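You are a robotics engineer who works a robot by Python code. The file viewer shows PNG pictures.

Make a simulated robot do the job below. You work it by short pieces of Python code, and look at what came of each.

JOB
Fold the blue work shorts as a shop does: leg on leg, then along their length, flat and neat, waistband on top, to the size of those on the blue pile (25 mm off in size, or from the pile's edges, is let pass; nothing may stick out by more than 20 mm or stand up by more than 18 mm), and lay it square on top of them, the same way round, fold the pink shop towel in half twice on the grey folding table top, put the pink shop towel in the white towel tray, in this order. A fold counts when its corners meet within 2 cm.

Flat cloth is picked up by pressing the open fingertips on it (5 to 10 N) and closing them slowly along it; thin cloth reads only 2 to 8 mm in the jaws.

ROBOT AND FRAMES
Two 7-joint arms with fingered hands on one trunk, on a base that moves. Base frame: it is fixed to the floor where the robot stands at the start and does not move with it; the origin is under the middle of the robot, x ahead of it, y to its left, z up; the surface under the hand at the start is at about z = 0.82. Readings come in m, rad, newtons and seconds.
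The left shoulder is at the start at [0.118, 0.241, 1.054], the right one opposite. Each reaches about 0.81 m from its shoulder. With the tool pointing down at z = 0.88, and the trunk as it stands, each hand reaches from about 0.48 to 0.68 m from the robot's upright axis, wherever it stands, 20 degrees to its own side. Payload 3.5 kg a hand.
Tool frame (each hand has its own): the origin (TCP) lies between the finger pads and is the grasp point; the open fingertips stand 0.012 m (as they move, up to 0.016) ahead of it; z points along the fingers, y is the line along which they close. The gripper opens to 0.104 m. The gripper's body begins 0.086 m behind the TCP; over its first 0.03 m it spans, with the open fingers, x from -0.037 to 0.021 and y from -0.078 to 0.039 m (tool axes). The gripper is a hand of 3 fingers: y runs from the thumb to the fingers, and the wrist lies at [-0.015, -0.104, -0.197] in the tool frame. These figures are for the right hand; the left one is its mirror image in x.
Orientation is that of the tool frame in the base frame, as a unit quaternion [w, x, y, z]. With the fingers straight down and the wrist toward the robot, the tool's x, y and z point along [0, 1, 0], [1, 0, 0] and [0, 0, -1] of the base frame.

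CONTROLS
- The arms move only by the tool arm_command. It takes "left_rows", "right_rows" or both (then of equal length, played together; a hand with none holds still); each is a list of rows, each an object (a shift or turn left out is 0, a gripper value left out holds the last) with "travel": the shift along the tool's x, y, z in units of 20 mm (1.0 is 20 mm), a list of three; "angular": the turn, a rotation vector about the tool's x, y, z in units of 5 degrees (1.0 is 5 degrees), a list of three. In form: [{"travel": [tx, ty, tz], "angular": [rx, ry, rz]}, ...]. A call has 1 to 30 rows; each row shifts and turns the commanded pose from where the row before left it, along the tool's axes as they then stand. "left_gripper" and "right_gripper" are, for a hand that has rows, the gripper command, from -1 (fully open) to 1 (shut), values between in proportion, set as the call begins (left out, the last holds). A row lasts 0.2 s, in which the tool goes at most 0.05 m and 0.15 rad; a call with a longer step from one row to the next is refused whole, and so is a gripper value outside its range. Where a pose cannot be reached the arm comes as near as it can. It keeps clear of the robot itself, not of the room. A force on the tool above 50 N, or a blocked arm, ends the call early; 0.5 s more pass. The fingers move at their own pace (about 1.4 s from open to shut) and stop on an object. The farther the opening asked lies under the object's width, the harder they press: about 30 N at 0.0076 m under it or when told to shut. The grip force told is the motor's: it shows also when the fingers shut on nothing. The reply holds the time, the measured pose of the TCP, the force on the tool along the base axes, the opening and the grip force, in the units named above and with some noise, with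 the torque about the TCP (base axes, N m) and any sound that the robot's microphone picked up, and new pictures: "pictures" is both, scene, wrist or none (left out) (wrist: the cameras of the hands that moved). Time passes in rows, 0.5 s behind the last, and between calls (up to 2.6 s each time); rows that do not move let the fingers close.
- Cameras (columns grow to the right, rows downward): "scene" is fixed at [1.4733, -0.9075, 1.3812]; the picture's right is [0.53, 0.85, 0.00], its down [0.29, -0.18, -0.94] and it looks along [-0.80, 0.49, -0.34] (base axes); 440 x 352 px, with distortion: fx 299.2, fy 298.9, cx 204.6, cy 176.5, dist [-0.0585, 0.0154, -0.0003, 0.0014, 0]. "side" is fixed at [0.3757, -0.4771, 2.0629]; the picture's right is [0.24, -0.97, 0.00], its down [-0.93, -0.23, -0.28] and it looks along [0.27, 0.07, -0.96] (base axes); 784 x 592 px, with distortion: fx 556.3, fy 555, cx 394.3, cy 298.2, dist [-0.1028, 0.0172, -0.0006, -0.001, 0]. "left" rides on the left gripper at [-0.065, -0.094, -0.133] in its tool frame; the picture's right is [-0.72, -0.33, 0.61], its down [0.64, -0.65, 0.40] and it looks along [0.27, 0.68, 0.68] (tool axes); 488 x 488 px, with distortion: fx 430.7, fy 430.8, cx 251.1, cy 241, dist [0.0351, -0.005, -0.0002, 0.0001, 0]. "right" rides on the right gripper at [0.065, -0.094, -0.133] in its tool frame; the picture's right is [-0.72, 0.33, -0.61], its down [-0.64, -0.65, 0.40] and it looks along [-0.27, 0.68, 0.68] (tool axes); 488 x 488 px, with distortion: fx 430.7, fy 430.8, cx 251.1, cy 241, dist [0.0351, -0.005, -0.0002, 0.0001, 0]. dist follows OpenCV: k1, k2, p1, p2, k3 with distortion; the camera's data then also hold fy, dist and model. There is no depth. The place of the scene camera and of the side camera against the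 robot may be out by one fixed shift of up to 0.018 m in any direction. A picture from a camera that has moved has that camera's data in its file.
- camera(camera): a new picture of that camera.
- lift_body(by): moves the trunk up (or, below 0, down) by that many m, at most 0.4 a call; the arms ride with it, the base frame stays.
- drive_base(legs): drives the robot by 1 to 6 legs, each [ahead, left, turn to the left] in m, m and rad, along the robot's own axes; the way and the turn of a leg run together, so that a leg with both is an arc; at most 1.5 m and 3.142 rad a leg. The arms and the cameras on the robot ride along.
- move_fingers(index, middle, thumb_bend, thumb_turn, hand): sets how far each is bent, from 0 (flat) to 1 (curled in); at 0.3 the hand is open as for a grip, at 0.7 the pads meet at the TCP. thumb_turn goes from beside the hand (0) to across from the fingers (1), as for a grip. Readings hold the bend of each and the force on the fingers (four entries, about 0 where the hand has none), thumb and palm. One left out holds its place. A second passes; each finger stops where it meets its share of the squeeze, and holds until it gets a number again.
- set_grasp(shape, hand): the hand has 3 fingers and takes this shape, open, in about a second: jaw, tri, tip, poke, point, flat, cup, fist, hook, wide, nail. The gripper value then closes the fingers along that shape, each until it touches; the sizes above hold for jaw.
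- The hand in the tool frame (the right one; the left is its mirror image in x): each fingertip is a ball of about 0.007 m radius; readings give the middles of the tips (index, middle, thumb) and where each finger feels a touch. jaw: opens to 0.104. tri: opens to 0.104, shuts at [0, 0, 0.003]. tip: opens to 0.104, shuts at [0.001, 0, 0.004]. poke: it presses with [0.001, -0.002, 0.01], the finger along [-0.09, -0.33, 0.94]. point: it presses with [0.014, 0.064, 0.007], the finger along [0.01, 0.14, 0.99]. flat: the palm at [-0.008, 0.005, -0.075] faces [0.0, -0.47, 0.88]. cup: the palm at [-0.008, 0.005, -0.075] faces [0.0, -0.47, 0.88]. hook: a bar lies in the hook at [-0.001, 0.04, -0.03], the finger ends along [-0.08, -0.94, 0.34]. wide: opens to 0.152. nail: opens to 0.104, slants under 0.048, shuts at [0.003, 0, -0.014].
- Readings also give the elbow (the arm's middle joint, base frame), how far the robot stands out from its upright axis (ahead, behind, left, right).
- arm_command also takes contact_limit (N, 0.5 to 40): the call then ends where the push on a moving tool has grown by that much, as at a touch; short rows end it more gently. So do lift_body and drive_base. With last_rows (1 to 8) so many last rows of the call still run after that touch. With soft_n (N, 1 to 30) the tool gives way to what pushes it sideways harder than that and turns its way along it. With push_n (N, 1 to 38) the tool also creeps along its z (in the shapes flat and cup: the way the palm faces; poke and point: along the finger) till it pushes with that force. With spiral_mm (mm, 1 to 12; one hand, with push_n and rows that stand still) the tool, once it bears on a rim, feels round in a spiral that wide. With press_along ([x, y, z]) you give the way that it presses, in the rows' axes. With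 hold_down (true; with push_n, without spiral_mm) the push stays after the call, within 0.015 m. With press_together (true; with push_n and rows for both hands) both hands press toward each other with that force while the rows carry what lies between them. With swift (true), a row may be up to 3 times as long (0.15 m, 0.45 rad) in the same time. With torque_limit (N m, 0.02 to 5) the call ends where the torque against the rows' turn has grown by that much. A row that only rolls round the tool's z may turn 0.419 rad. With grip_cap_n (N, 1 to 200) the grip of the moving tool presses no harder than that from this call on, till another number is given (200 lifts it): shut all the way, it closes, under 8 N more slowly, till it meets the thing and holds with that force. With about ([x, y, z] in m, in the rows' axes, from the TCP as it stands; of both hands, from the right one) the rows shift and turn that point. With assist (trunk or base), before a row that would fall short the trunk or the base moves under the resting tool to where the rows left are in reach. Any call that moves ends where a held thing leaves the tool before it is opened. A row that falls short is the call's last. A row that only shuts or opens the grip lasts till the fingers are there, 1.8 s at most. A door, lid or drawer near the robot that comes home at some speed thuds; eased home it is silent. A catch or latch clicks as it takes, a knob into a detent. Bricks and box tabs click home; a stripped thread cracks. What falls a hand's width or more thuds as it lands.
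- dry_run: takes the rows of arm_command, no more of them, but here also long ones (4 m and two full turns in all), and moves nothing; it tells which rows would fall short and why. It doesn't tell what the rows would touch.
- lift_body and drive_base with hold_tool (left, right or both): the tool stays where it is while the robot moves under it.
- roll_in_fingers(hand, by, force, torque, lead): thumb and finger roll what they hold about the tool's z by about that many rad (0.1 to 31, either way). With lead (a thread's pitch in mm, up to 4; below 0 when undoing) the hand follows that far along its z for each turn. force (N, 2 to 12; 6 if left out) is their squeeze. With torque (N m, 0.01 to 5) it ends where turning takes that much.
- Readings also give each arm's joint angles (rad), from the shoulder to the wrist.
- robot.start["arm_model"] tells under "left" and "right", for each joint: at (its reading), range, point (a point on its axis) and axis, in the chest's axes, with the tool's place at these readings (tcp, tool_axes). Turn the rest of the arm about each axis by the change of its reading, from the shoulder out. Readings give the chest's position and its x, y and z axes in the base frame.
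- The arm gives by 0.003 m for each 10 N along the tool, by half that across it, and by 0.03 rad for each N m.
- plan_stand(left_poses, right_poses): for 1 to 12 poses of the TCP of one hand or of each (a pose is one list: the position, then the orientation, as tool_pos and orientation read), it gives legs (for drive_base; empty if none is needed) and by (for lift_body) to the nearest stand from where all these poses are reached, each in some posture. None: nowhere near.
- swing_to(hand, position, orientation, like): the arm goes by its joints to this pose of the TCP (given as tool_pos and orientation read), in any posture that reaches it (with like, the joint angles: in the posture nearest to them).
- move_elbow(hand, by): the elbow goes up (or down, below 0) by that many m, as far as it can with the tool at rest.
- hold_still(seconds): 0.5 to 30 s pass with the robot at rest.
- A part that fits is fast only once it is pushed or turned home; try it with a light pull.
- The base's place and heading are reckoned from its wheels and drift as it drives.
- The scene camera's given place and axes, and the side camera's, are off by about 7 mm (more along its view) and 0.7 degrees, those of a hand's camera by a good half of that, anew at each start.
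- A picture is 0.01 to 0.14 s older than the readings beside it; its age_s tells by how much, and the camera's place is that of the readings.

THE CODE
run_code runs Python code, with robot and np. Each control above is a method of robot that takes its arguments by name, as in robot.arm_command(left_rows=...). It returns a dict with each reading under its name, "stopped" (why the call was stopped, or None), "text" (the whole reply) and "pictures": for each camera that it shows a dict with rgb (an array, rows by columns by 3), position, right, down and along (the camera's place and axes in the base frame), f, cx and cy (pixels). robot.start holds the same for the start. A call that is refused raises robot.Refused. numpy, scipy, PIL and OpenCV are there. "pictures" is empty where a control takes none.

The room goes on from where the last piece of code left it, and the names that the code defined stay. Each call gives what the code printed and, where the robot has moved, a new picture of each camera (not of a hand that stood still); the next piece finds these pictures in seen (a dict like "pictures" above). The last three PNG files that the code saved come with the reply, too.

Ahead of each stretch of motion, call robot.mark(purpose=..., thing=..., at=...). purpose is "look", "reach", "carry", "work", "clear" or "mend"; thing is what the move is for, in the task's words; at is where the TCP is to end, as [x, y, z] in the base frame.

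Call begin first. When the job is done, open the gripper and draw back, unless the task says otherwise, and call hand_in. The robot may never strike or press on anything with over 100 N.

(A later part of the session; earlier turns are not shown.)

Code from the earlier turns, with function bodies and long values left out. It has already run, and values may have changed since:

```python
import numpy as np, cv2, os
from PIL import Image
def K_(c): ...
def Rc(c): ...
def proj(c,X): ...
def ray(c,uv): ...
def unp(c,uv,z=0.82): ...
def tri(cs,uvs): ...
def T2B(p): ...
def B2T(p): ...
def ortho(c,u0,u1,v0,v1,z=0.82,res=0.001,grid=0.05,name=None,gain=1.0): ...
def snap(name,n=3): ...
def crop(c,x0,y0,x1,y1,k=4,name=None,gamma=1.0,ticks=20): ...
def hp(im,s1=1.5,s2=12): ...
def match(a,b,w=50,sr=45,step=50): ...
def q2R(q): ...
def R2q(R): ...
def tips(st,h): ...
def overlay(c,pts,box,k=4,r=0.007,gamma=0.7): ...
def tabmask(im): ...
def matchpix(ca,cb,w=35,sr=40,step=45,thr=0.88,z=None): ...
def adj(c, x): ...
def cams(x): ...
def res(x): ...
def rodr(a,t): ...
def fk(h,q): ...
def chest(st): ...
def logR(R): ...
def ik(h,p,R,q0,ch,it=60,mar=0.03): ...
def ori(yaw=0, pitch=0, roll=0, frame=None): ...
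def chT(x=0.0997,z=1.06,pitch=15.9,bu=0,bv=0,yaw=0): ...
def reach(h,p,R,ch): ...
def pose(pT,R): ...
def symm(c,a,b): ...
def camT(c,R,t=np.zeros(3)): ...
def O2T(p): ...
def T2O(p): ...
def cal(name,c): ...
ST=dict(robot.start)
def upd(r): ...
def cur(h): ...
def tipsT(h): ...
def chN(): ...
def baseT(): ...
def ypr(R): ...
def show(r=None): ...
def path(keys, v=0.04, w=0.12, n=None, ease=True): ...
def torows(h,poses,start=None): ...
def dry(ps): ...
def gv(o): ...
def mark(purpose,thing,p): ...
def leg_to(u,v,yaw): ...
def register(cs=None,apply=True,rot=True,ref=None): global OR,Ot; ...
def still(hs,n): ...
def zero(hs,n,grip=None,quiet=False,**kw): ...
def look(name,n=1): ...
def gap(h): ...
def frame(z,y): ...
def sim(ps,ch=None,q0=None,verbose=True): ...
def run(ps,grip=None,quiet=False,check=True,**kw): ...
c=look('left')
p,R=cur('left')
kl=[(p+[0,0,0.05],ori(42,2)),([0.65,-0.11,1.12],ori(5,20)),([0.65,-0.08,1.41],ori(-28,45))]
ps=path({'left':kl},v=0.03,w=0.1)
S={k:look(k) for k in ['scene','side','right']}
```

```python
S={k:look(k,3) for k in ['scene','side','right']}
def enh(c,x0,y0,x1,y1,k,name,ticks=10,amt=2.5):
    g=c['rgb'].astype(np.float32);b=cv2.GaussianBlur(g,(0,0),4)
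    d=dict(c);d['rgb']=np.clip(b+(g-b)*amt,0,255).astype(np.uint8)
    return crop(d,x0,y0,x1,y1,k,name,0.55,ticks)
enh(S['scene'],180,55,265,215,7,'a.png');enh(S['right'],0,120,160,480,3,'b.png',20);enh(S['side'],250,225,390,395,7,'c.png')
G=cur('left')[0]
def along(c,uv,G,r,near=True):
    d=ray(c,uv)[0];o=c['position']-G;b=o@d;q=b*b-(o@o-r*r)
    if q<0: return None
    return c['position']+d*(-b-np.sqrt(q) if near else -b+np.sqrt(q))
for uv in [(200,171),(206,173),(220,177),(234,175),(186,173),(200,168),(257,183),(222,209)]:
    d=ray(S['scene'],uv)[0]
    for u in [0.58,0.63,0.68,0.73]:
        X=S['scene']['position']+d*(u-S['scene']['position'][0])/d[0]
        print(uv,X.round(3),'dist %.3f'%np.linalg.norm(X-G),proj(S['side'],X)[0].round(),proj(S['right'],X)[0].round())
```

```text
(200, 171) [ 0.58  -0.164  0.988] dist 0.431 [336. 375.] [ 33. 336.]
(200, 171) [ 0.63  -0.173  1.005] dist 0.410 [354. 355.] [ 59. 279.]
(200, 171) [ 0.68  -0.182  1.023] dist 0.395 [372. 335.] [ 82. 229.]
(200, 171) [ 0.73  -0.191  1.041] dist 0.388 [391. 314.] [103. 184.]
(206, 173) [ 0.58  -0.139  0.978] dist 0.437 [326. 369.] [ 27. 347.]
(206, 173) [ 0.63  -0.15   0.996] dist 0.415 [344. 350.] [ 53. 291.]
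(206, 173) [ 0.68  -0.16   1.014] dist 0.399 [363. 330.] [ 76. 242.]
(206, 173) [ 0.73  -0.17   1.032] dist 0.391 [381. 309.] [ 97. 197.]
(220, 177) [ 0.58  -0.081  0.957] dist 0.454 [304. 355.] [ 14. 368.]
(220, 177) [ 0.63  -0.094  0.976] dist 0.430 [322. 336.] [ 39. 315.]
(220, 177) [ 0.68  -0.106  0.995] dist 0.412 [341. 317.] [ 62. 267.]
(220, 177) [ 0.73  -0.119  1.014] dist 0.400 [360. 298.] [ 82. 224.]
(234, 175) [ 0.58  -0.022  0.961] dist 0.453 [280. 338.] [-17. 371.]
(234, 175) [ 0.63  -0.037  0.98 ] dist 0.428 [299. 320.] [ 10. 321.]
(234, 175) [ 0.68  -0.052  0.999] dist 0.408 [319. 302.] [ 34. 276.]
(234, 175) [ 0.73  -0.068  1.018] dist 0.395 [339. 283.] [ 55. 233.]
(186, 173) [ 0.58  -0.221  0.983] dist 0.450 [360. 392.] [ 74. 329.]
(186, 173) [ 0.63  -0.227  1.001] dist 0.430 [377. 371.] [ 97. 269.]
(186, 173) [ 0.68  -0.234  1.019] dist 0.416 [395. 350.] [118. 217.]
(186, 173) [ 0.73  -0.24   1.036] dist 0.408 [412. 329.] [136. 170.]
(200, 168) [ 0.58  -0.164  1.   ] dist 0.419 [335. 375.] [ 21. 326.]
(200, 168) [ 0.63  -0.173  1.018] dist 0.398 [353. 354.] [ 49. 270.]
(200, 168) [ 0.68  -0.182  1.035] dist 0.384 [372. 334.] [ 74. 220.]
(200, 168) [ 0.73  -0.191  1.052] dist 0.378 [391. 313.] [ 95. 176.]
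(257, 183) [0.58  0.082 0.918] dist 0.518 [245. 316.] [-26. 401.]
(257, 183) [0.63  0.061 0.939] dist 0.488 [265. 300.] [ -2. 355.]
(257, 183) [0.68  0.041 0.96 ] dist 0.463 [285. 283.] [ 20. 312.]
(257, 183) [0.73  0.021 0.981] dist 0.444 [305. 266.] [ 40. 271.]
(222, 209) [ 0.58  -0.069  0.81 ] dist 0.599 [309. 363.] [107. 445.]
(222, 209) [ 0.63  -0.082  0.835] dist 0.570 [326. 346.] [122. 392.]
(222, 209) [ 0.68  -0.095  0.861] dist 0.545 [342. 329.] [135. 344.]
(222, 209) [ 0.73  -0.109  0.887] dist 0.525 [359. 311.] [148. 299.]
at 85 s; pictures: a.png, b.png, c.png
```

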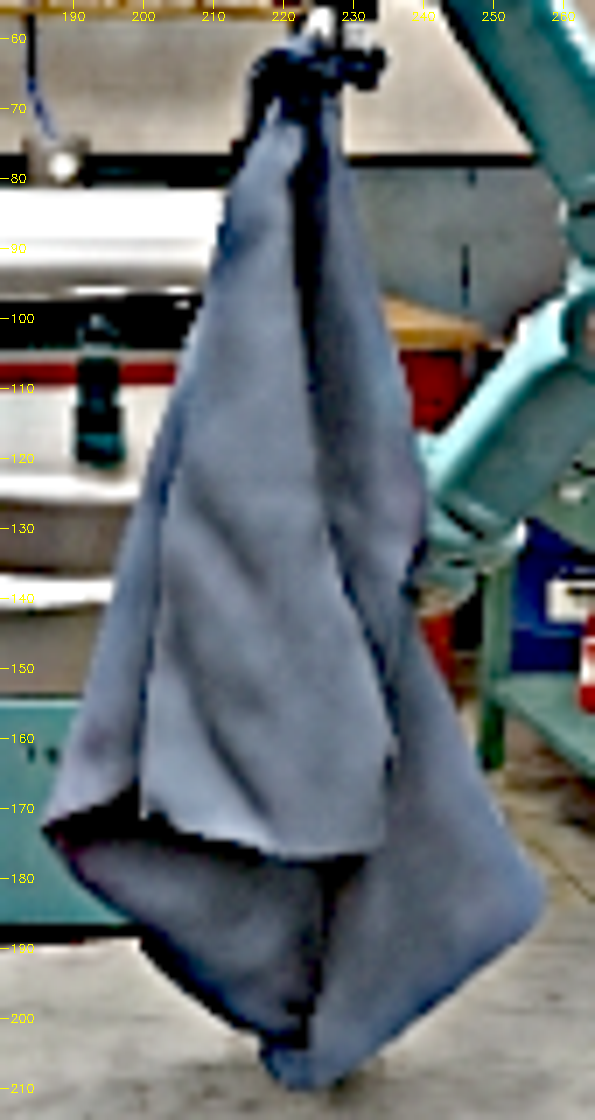

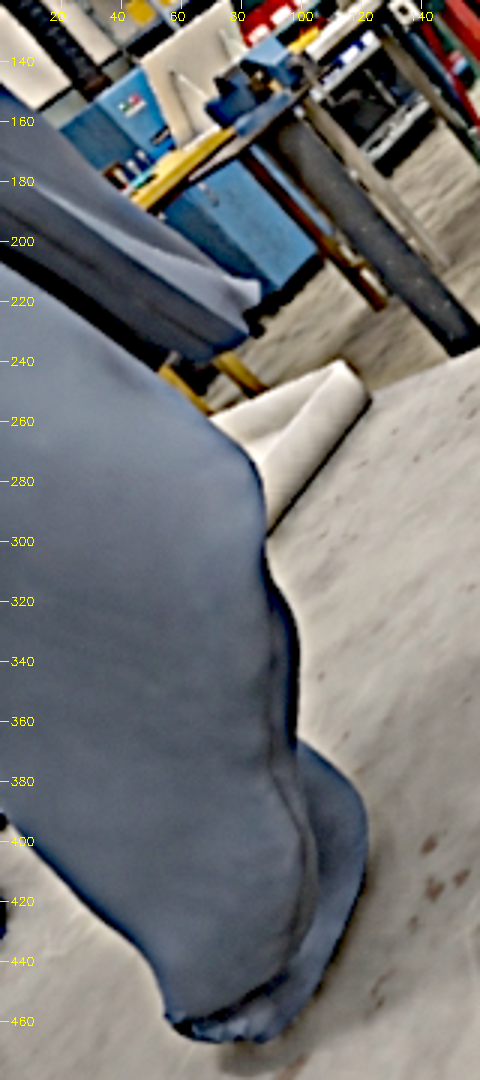

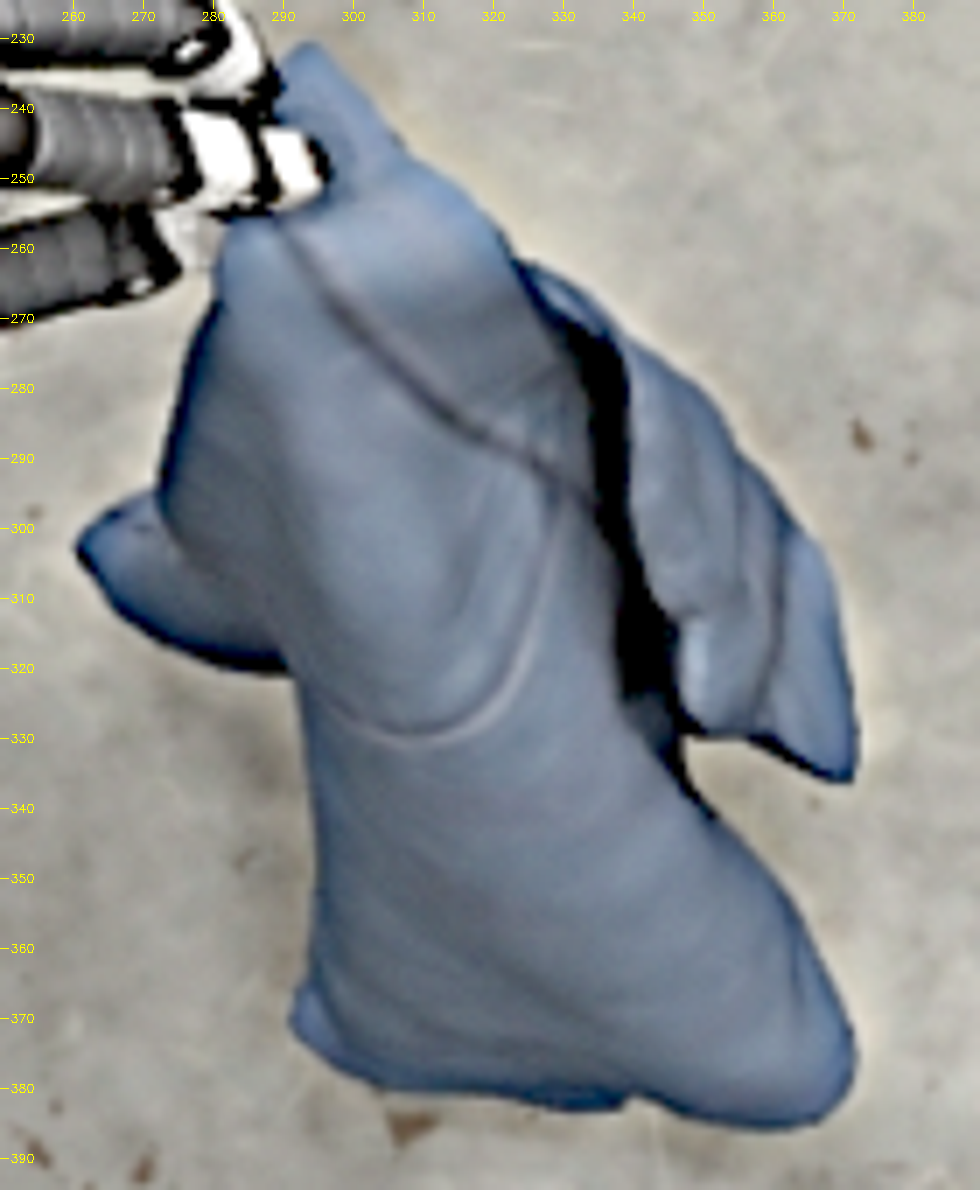

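```python
def hs(yawz,down=10,side='right'):
    a=np.radians(yawz);z=np.array([np.cos(a),np.sin(a),-np.tan(np.radians(down))]);s_=-1 if side=='right' else 1
    return frame(z,[np.cos(a+s_*np.pi/2),np.sin(a+s_*np.pi/2),0])
ps=path({'right':[([0.61,-0.36,1.045],hs(76,12)),([0.665,-0.255,1.055],hs(68,10))]},v=0.035);sim(ps)
mark('reach','blue work shorts',[0.69,-0.16,1.045])
r=run(ps,grip={'right':gv(0.044)})
S={k:look(k) for k in ['scene','side','right']}
crop(S['scene'],160,100,260,200,9,'a.png',0.5,10);crop(S['right'],0,0,488,488,2,'b.png',0.55,20);crop(S['side'],300,260,440,420,6,'c.png',0.5,10);
```

```text
sim right err 0.0002 lowest joint over table 1.046 q [-1.14  2.02  1.47  2.2   0.32 -0.55  2.83] elbow [ 0.33 -0.63  1.08]
left [ 0.6522 -0.0822  1.405 ] [-27.8  44.4   0.1] F [-0.1 -0.5 -2. ] open 0.0 grip 29.7 ff [0.0, 0.1, 0.0, 0.1, 0.0, 0.0] elb [0.4  0.2  1.26]
right [ 0.6661 -0.2537  1.0555] [-21.7   0.1  80.1] F [0.4 0.5 0.4] open 0.0441 grip 0.0 ff [0.1, 0.0, 0.0, 0.0, 0.0, 0.0] elb [ 0.34 -0.63  1.09]
t 87.0 base [ 0.071 -0.127 -0.547] chest [ 0.1655 -0.1267  1.057 ]
at 88 s; pictures: scene, right, side, a.png, b.png, c.png
```

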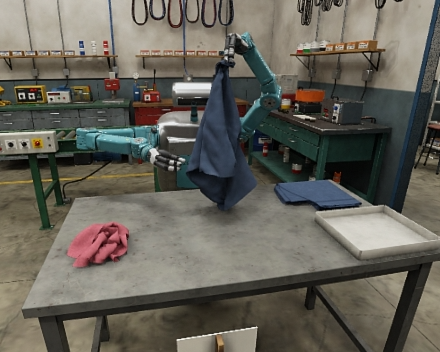

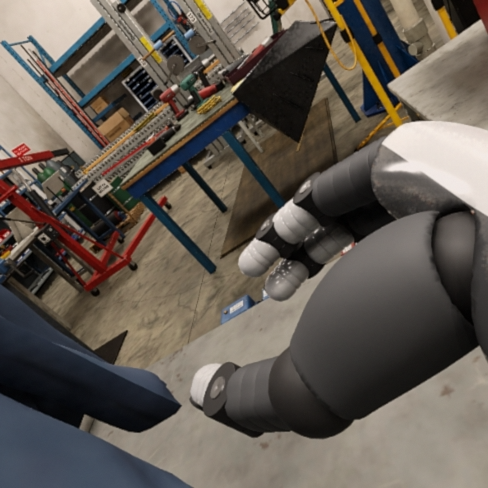

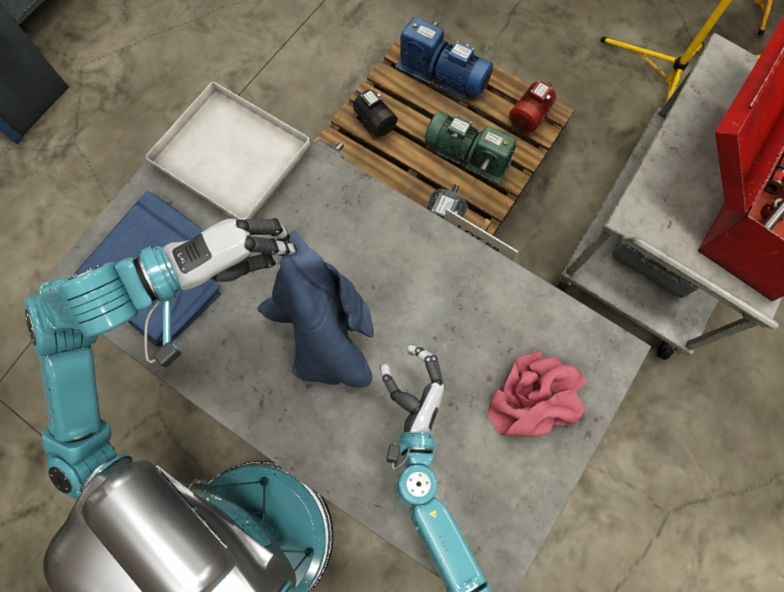

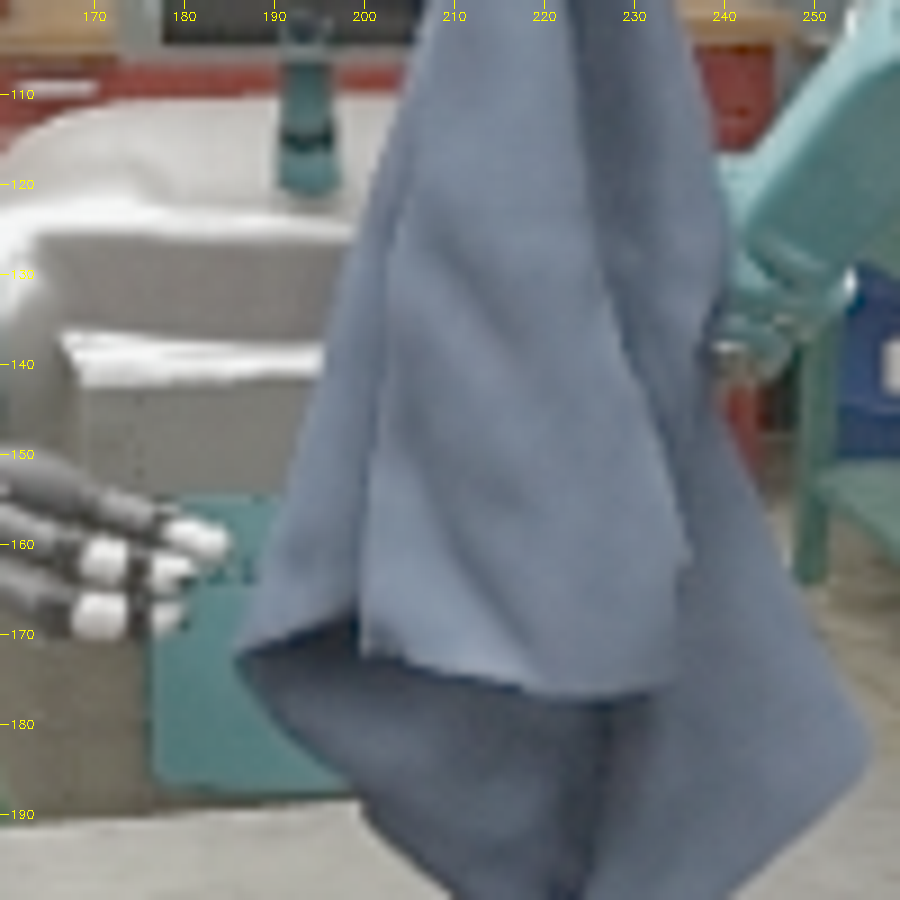

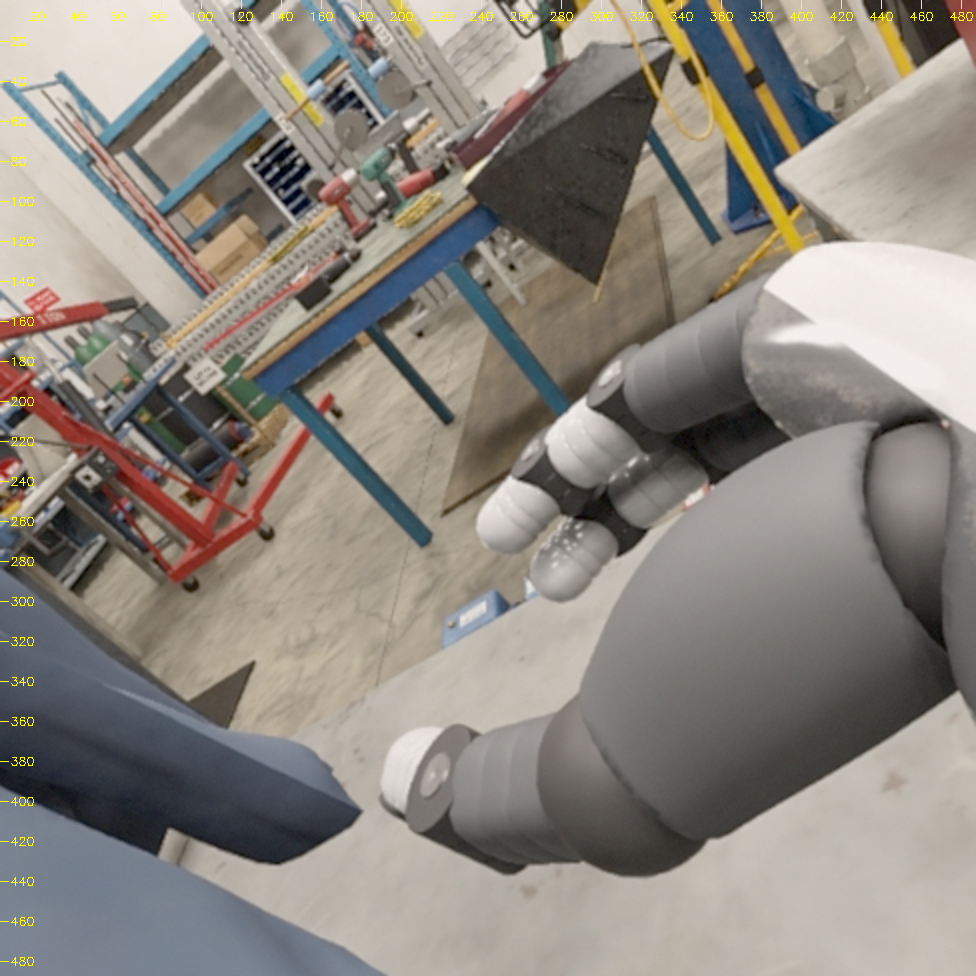

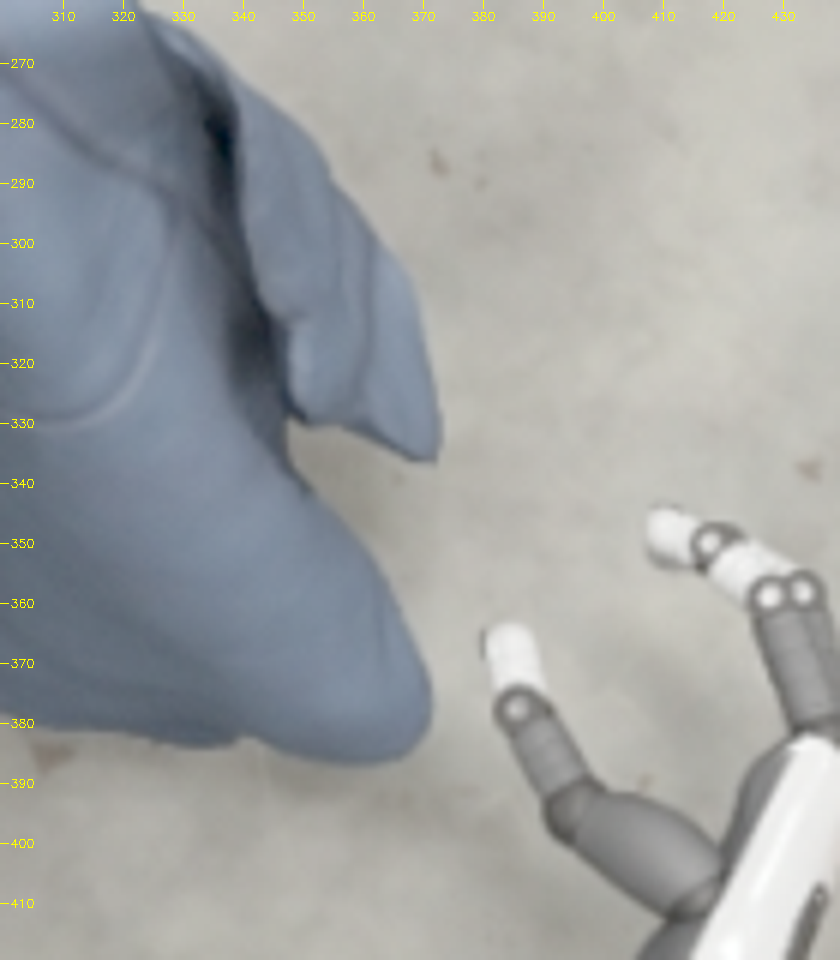

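```python
A2,e=tri([S['side'],S['scene'],S['right']],[(371.5,336.5),(199.5,172),(180,406)]);print(A2,e)
print(tri([S['side'],S['right']],[(358,330),(135,430)]),tri([S['side'],S['right']],[(368,304),(160,378)]))
print(proj(S['side'],tipsT('right')),proj(S['scene'],tipsT('right')))
q0=np.array(ST['right_joint angles']);print(q0)
p,R=cur('right');cp,cR=chN()
for seed in [[2.0,1.12,-1.67,2.2,0.3,-0.55,2.8],[2.0,1.12,-1.67,2.2,-2.8,0.55,-0.3],[1.2,1.0,-1.0,2.2,-2.8,0.55,-0.3],[1.2,1.0,-1.0,2.2,2.8,0.55,-0.3],[0.6,0.6,-0.5,2.2,2.0,-0.5,0.5],[1.0,0.8,-0.7,2.2,1.0,-0.5,1.5]]:
    q,n,j=ik('right',p,R,seed,chN());print(q.round(2),round(n,4),j[3].round(2))
    print('   ',[tuple((cR@fk('right',q0+(q-q0)*t)[0]+cp-p).round(2)) for t in [0.2,0.4,0.6,0.8]])
```

```text
[ 0.6783 -0.1828  1.0202] [0.0012, 0.0017, 0.0017]
(array([ 0.6734, -0.1553,  1.0254]), [0.0011, 0.0011]) (array([ 0.7301, -0.1385,  1.007 ]), [0.0009, 0.0009])
[[410.9178 347.134 ]
 [411.6131 350.054 ]
 [384.9765 366.7394]] [[178.9899 163.5631]
 [178.2681 167.8704]
 [182.6292 160.2288]]
[-1.03   2.028  1.354  2.203  0.288 -0.531  2.902]
[ 2.01  1.12 -1.67  2.19  0.34 -0.54  2.81] 0.0001 [ 0.34 -0.63  1.07]
    [(np.float64(0.01), np.float64(-0.13), np.float64(0.01)), (np.float64(0.0), np.float64(-0.21), np.float64(0.01)), (np.float64(0.01), np.float64(-0.2), np.float64(-0.01)), (np.float64(0.01), np.float64(-0.1), np.float64(-0.0))]
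[ 2.01  1.12 -1.67  2.2  -2.8   0.54 -0.32] 0.0001 [ 0.34 -0.63  1.07]
    [(np.float64(-0.01), np.float64(-0.09), np.float64(0.02)), (np.float64(-0.02), np.float64(-0.17), np.float64(0.01)), (np.float64(-0.01), np.float64(-0.16), np.float64(-0.0)), (np.float64(-0.01), np.float64(-0.07), np.float64(0.0))]
[ 1.57  1.09 -1.15  2.2  -2.6   0.63 -0.68] 0.0 [ 0.34 -0.62  1.02]
    [(np.float64(-0.01), np.float64(-0.08), np.float64(0.02)), (np.float64(-0.02), np.float64(-0.16), np.float64(0.02)), (np.float64(-0.01), np.float64(-0.17), np.float64(0.01)), (np.float64(-0.01), np.float64(-0.09), np.float64(0.01))]
[ 2.7   0.89 -2.54  2.19  2.83  0.52  0.63] 0.0023 [ 0.33 -0.59  1.19]
    [(np.float64(-0.02), np.float64(-0.11), np.float64(-0.03)), (np.float64(-0.05), np.float64(-0.13), np.float64(-0.01)), (np.float64(-0.05), np.float64(-0.06), np.float64(0.02)), (np.float64(-0.05), np.float64(0.04), np.float64(0.03))]
[ 1.17  0.91 -0.65  2.19  0.69 -0.8   2.1 ] 0.0 [ 0.35 -0.6   0.94]
    [(np.float64(0.01), np.float64(-0.14), np.float64(0.01)), (np.float64(0.0), np.float64(-0.23), np.float64(0.01)), (np.float64(0.0), np.float64(-0.24), np.float64(-0.02)), (np.float64(0.01), np.float64(-0.15), np.float64(-0.03))]
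[ 1.05  0.78 -0.47  2.2   0.73 -0.91  1.93] 0.0 [ 0.35 -0.57  0.91]
    [(np.float64(0.01), np.float64(-0.15), np.float64(0.02)), (np.float64(-0.0), np.float64(-0.25), np.float64(0.01)), (np.float64(-0.0), np.float64(-0.26), np.float64(-0.03)), (np.float64(0.01), np.float64(-0.16), np.float64(-0.04))]
at 88 s; pictures: none, as the robot has not moved
```

```python
pR=np.array([0.690,-0.157,1.040])
ps=path({'right':[([0.678,-0.205,1.046],hs(70,10)),(pR,hs(70,10))]},v=0.025);sim(ps)
r=run(ps)
c0=look('right')
r=zero(['right'],4,grip={'right':1});print(gap('right'))
S={k:look(k) for k in ['scene','side','right']}
Image.fromarray(np.hstack([crop(c0,0,200,330,488,2,None,0.55),crop(S['right'],0,200,330,488,2,None,0.55)])).save('a.png');crop(S['side'],300,260,440,420,6,'c.png',0.5,10);
```

```text
sim right err 0.0013 lowest joint over table 1.06 q [-1.14  2.36  1.43  2.06  0.2  -0.69  2.99] elbow [ 0.41 -0.56  1.08]
left [ 0.6529 -0.0819  1.4063] [-27.6  44.4   0. ] F [ 0.4  0.1 -2.1] open 0.0 grip 30.5 ff [0.0, 0.0, 0.0, 0.0, 0.1, 0.0] elb [0.4  0.2  1.26]
right [ 0.6899 -0.1569  1.0397] [-20.3  -0.1  79.8] F [-0.2 -0.2 -0.2] open 0.0441 grip 0.0 ff [0.1, 0.0, 0.0, 0.0, 0.0, 0.0] elb [ 0.41 -0.56  1.08]
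t 89.4 base [ 0.071 -0.127 -0.547] chest [ 0.1657 -0.1266  1.057 ]
left [ 0.6529 -0.0819  1.4062] [-27.8  44.4   0.1] F [-0.7  0.3 -3.2] open 0.0 grip 30.0 ff [0.0, 0.0, 0.0, 0.1, 0.0, 0.1] elb [0.4  0.2  1.26]
right [ 0.6898 -0.1573  1.0399] [-20.3  -0.1  79.8] F [-0.1  0.5 -0.1] open 0.0064 grip 0.0 ff [0.0, 0.0, 0.0, 0.0, 0.0, 0.1] elb [ 0.41 -0.56  1.08]
t 91.8 base [ 0.071 -0.127 -0.547] chest [ 0.1656 -0.1267  1.057 ]
[0.0218 0.0185]
at 94 s; pictures: scene, right, side, a.png, c.png
```

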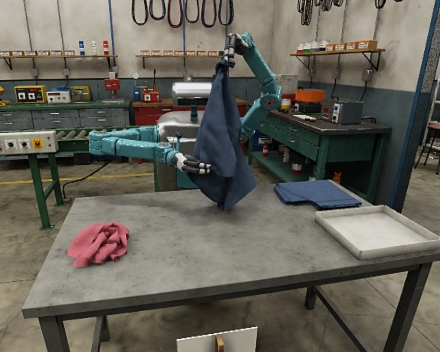

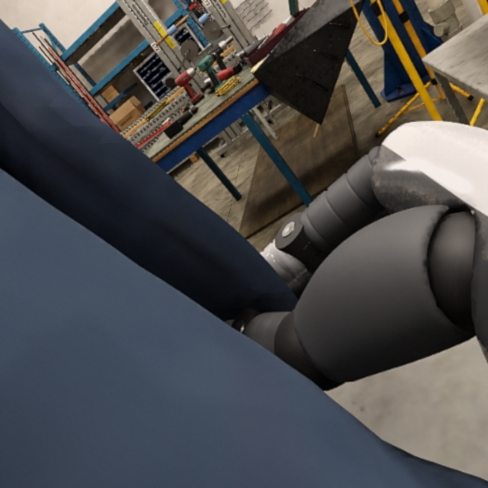

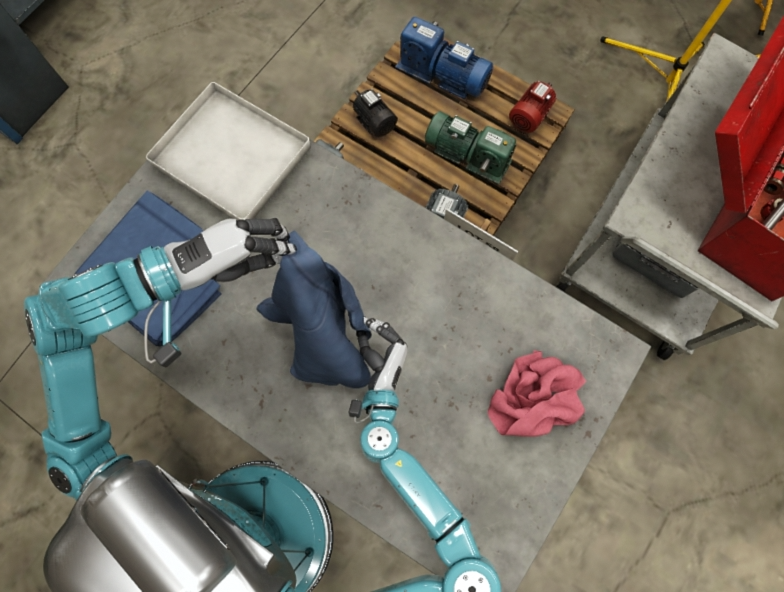

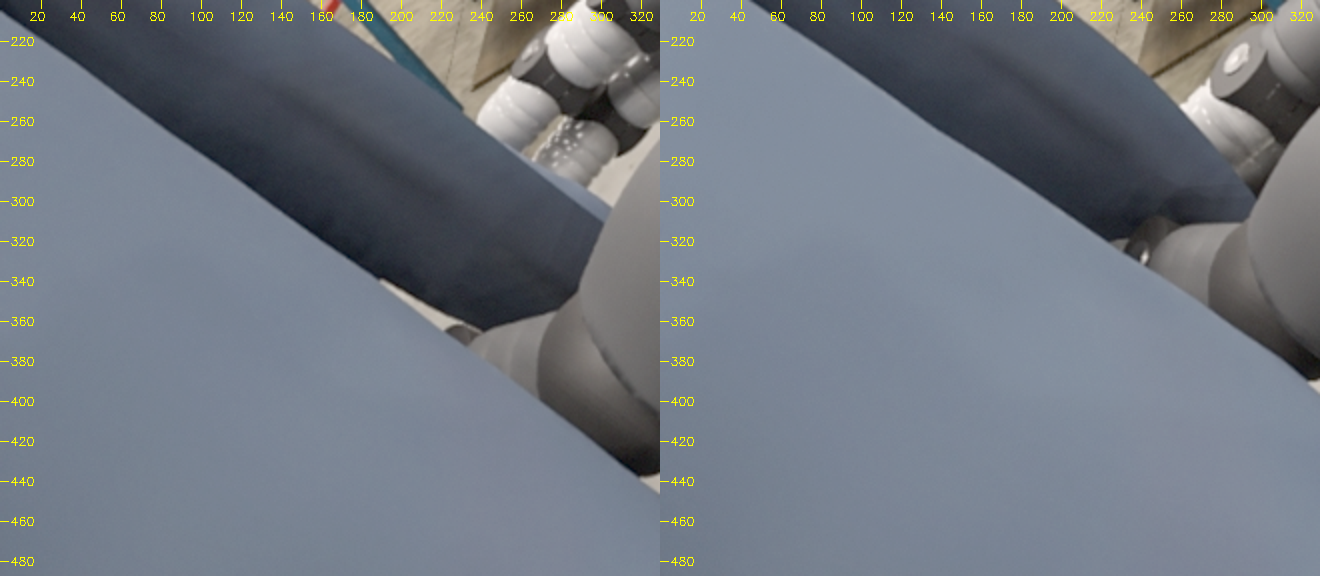

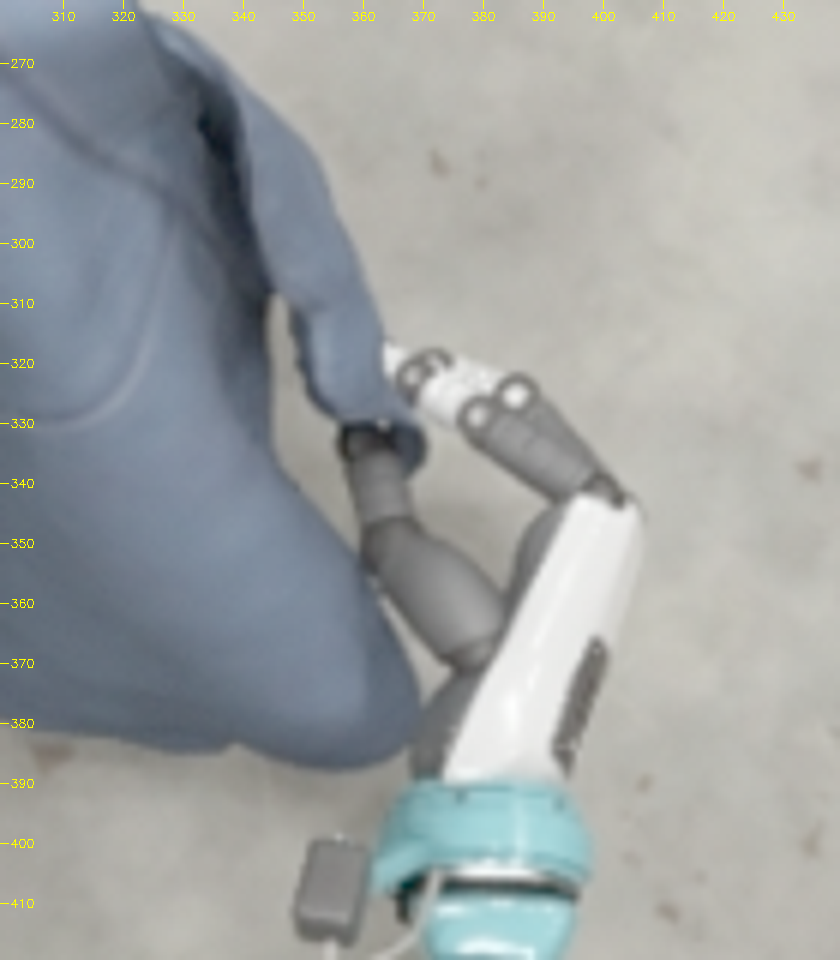

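```python
pl,Rl=cur('left');pr,Rr=cur('right');print(np.linalg.norm(pl-pr))
kl=[([0.64,-0.075,1.41],ori(-35,45,3)),([0.58,-0.02,1.43],ori(-52,48,12)),([0.51,0.035,1.44],ori(-64,50,18)),([0.48,0.05,1.44],ori(-68,50,20))]
kr=[([0.68,-0.22,1.08],hs(60,20)),([0.63,-0.30,1.21],ori(5,20,50)),([0.54,-0.315,1.36],ori(12,42,18)),([0.49,-0.32,1.44],ori(12,52,8))]
print(ypr(hs(60,20)))
ps=path({'left':kl,'right':kr},v=0.03,w=0.11)
print(np.round([np.linalg.norm(a[0]-b[0]) for a,b in zip(ps['left'],ps['right'])],3));dry(ps);sim(ps);
```

```text
0.37580200904199523
[-30.  -0.  70.]
[0.373 0.368 0.363 0.359 0.357 0.357 0.358 0.36  0.36  0.36  0.358 0.357 0.357 0.357 0.358 0.36  0.362 0.365 0.368 0.37 ]
dry: 20 rows; every row is in reach
left fingertips at the last pose, as now bent (base frame): [[0.462, -0.125, 1.438], [0.477, -0.116, 1.438], [0.462, -0.113, 1.425]]
right fingertips at the last pose, as now bent (base frame): [[0.353, -0.464, 1.439], [0.351, -0.48, 1.436], [0.344, -0.469, 1.43]]
sim left err 0.0003 lowest joint over table 1.215 q [ 2.56  0.78 -0.74  1.44  1.85 -1.32  0.06] elbow [0.35 0.31 1.22]
sim right err 0.0003 lowest joint over table 1.076 q [ 0.13  2.28  1.44  1.63  1.72 -1.12  0.79] elbow [ 0.22 -0.58  1.27]
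at 94 s; pictures: scene, side
```

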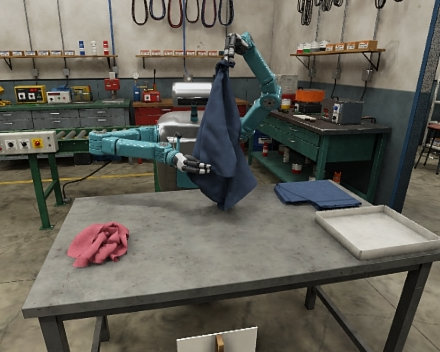

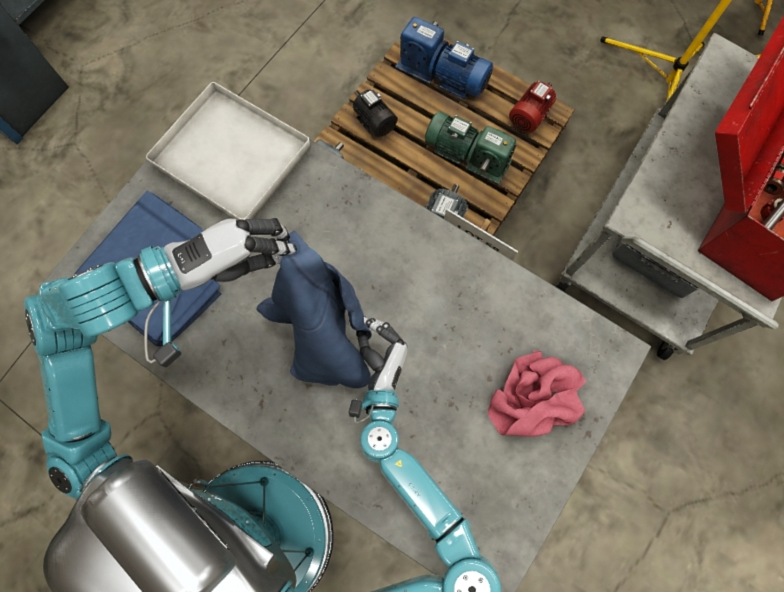

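```python
mark('work','blue work shorts',kr[-1][0])
r=run(ps);print(gap('left'),gap('right'))
r=upd(robot.hold_still(seconds=1.5));show(r)
S={k:look(k) for k in ['scene','side']}
crop(S['scene'],130,30,280,230,5,'a.png',0.6,10);crop(S['side'],130,280,450,540,4,'c.png',0.6);
```

```text
left [0.4802 0.0504 1.4387] [-68.4  50.   20.2] F [-0.4 -1.  -2. ] open 0.0 grip 30.3 ff [0.1, 0.1, 0.1, 0.0, 0.0, 0.0] elb [0.35 0.32 1.22]
right [ 0.49   -0.3209  1.4398] [11.9 52.3  8.3] F [ 0.4  0.5 -1.4] open 0.0002 grip 29.9 ff [0.0, 0.0, 0.1, 0.1, 0.0, 0.1] elb [ 0.22 -0.58  1.26]
t 98.5 base [ 0.071 -0.127 -0.547] chest [ 0.1656 -0.127   1.0606]
[0.0183 0.0123] [0.0114 0.0092]
left [0.4801 0.0503 1.4387] [-68.4  50.   20.2] F [-0.6 -0.7 -2.6] open 0.0 grip 29.9 ff [0.0, 0.0, 0.0, 0.1, 0.0, 0.0] elb [0.35 0.32 1.22]
right [ 0.4895 -0.3207  1.4395] [11.9 52.3  8.3] F [-0.5  0.3 -0.8] open 0.0002 grip 30.1 ff [0.1, 0.1, 0.0, 0.0, 0.0, 0.1] elb [ 0.22 -0.58  1.27]
t 100.5 base [ 0.071 -0.127 -0.547] chest [ 0.1655 -0.127   1.0607]
at 102 s; pictures: scene, right, left, side, a.png, c.png
```

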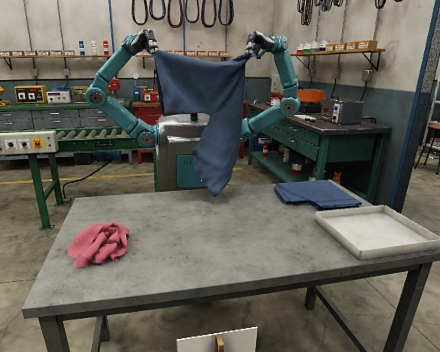

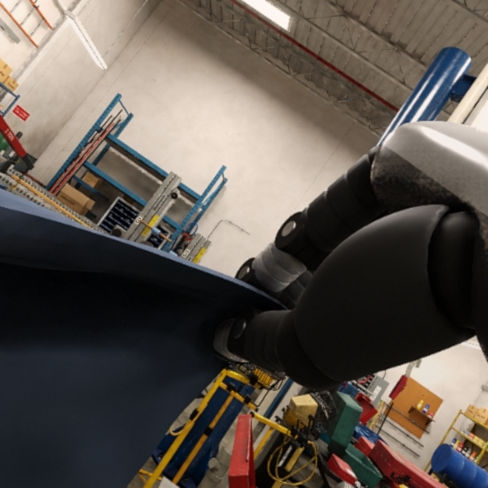

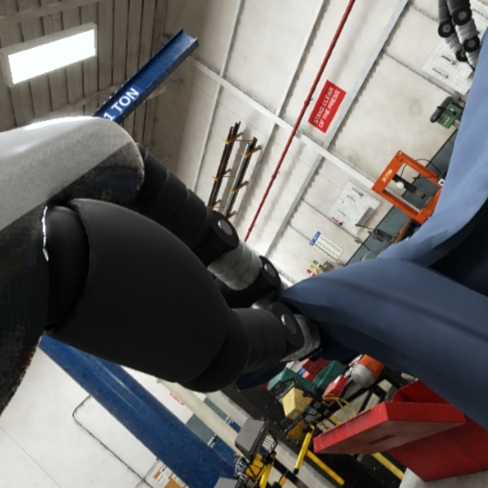

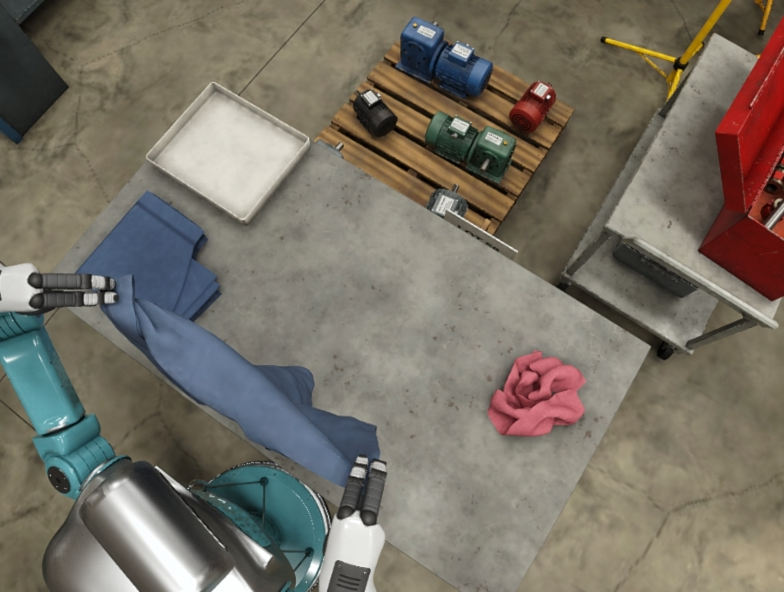

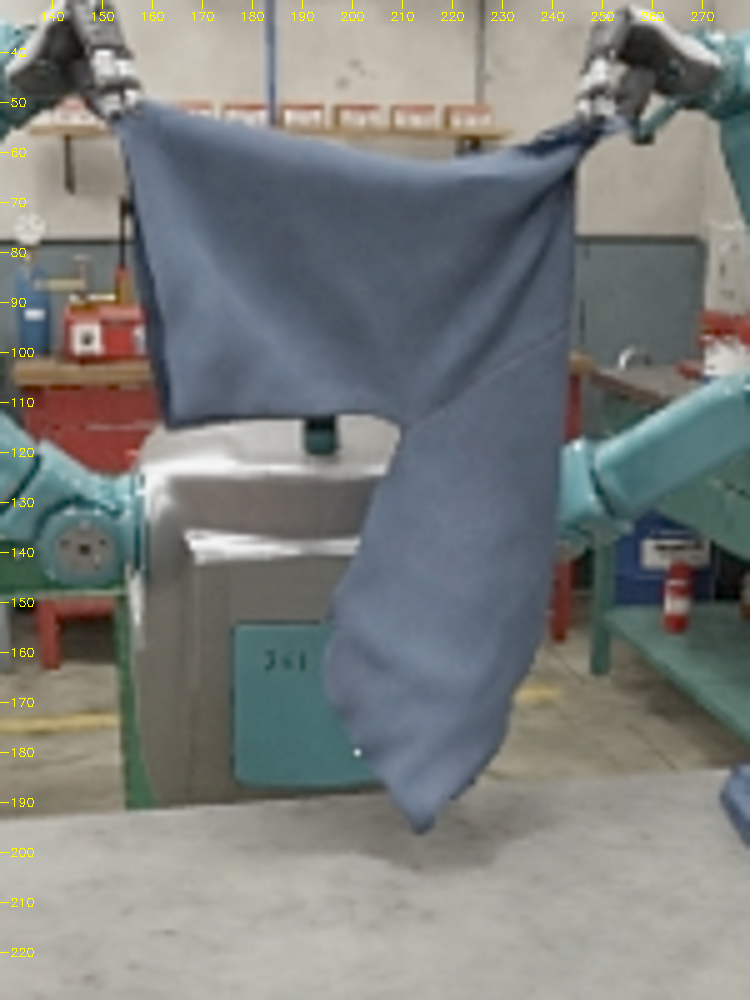

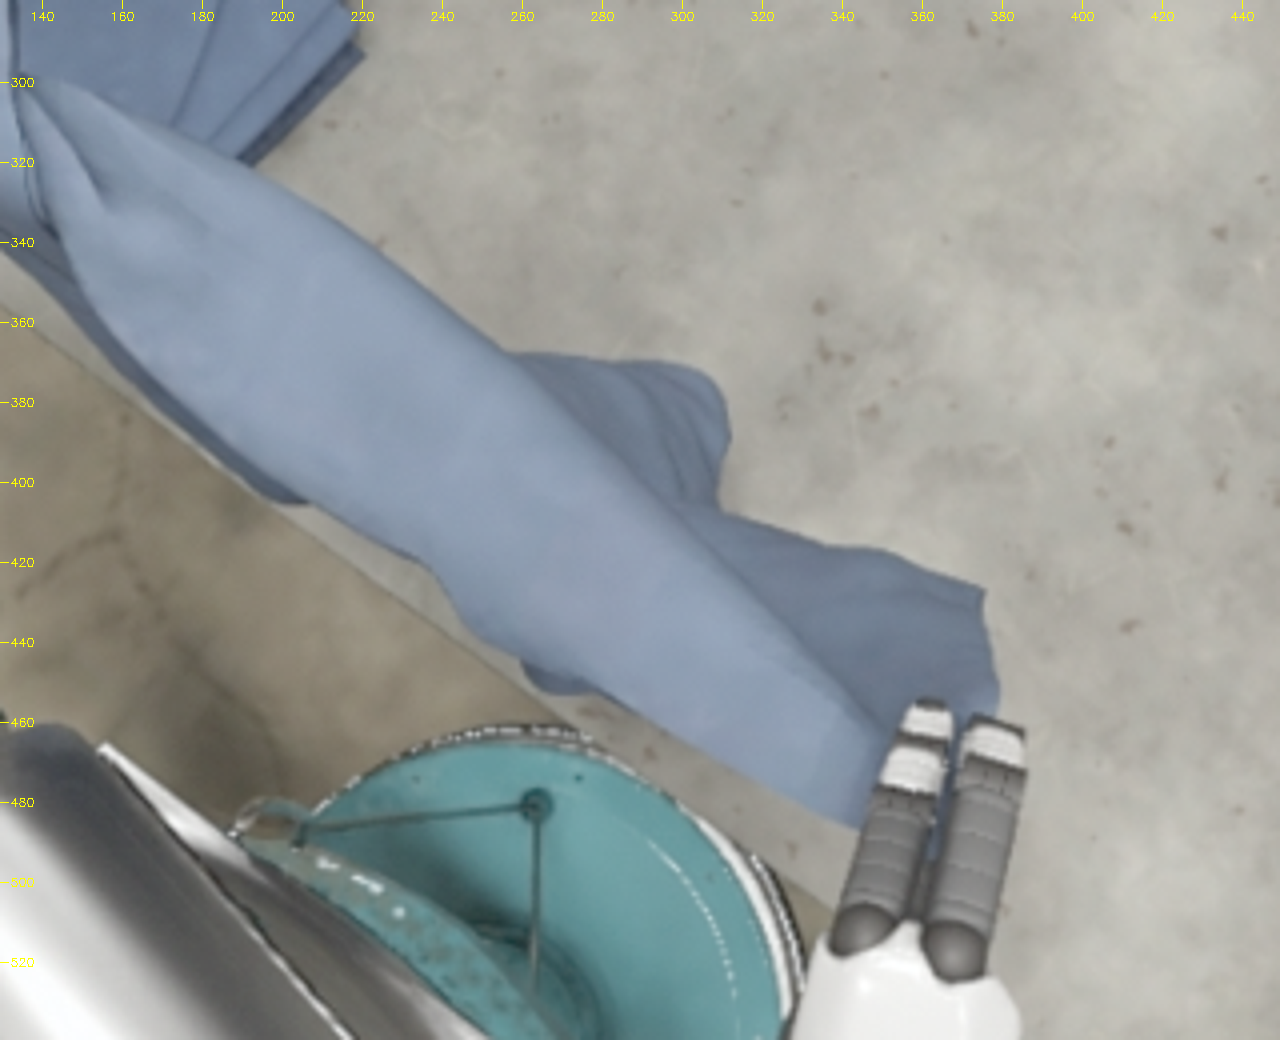

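```python
kl=[([0.48,0.052,1.42],ori(-80,58,55))]
kr=[([0.49,-0.315,1.535],ori(12,60,0))]
ps=path({'left':kl,'right':kr},v=0.025,w=0.11)
print(np.round([np.linalg.norm(a[0]-b[0]) for a,b in zip(ps['left'],ps['right'])],3),kl[0][1]);sim(ps)
r=run(ps);print(gap('left'),gap('right'))
r=upd(robot.hold_still(seconds=1.5));show(r)
S={k:look(k) for k in ['scene','side']}
crop(S['scene'],130,10,280,230,5,'a.png',0.6,10);crop(S['side'],100,250,450,540,4,'c.png',0.6);
```

```text
[0.371 0.372 0.374 0.377 0.382 0.385] [[ 0.4442  0.092   0.8912]
 [ 0.7837 -0.5219 -0.3368]
 [ 0.4341  0.848  -0.3039]]
sim left err 0.0 lowest joint over table 1.177 q [ 2.47  1.   -0.78  1.97  1.41 -1.05  0.32] elbow [0.32 0.36 1.18]
sim right err 0.0002 lowest joint over table 1.482 q [ 0.14  2.51  1.48  1.3   1.61 -1.15  0.66] elbow [ 0.22 -0.52  1.31]
left [0.4804 0.0523 1.4215] [-80.   58.1  55. ] F [ 0.5 -0.7  0. ] open 0.0 grip 29.7 ff [0.1, 0.0, 0.0, 0.0, 0.0, 0.0] elb [0.32 0.36 1.18]
right [ 0.4906 -0.3149  1.5344] [12.3 60.  -0.4] F [-0.8  2.2 -1.4] open 0.0002 grip 30.4 ff [0.0, 0.0, 0.0, 0.0, 0.0, 0.1] elb [ 0.22 -0.53  1.31]
t 108.4 base [ 0.071 -0.127 -0.547] chest [ 0.1657 -0.127   1.0602]
[0.0185 0.0123] [0.0114 0.0092]
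left [0.4805 0.0523 1.4213] [-79.9  57.9  54.8] F [-0.7 -1.  -0.7] open 0.0 grip 30.2 ff [0.0, 0.0, 0.0, 0.0, 0.0, 0.0] elb [0.32 0.36 1.18]
right [ 0.4907 -0.3149  1.5343] [12.2 60.  -0.3] F [ 0.5  1.3 -1.4] open 0.0002 grip 30.0 ff [0.0, 0.0, 0.0, 0.0, 0.1, 0.0] elb [ 0.22 -0.53  1.31]
t 110.3 base [ 0.071 -0.127 -0.547] chest [ 0.1657 -0.1269  1.0602]
at 111 s; pictures: scene, right, left, side, a.png, c.png
```

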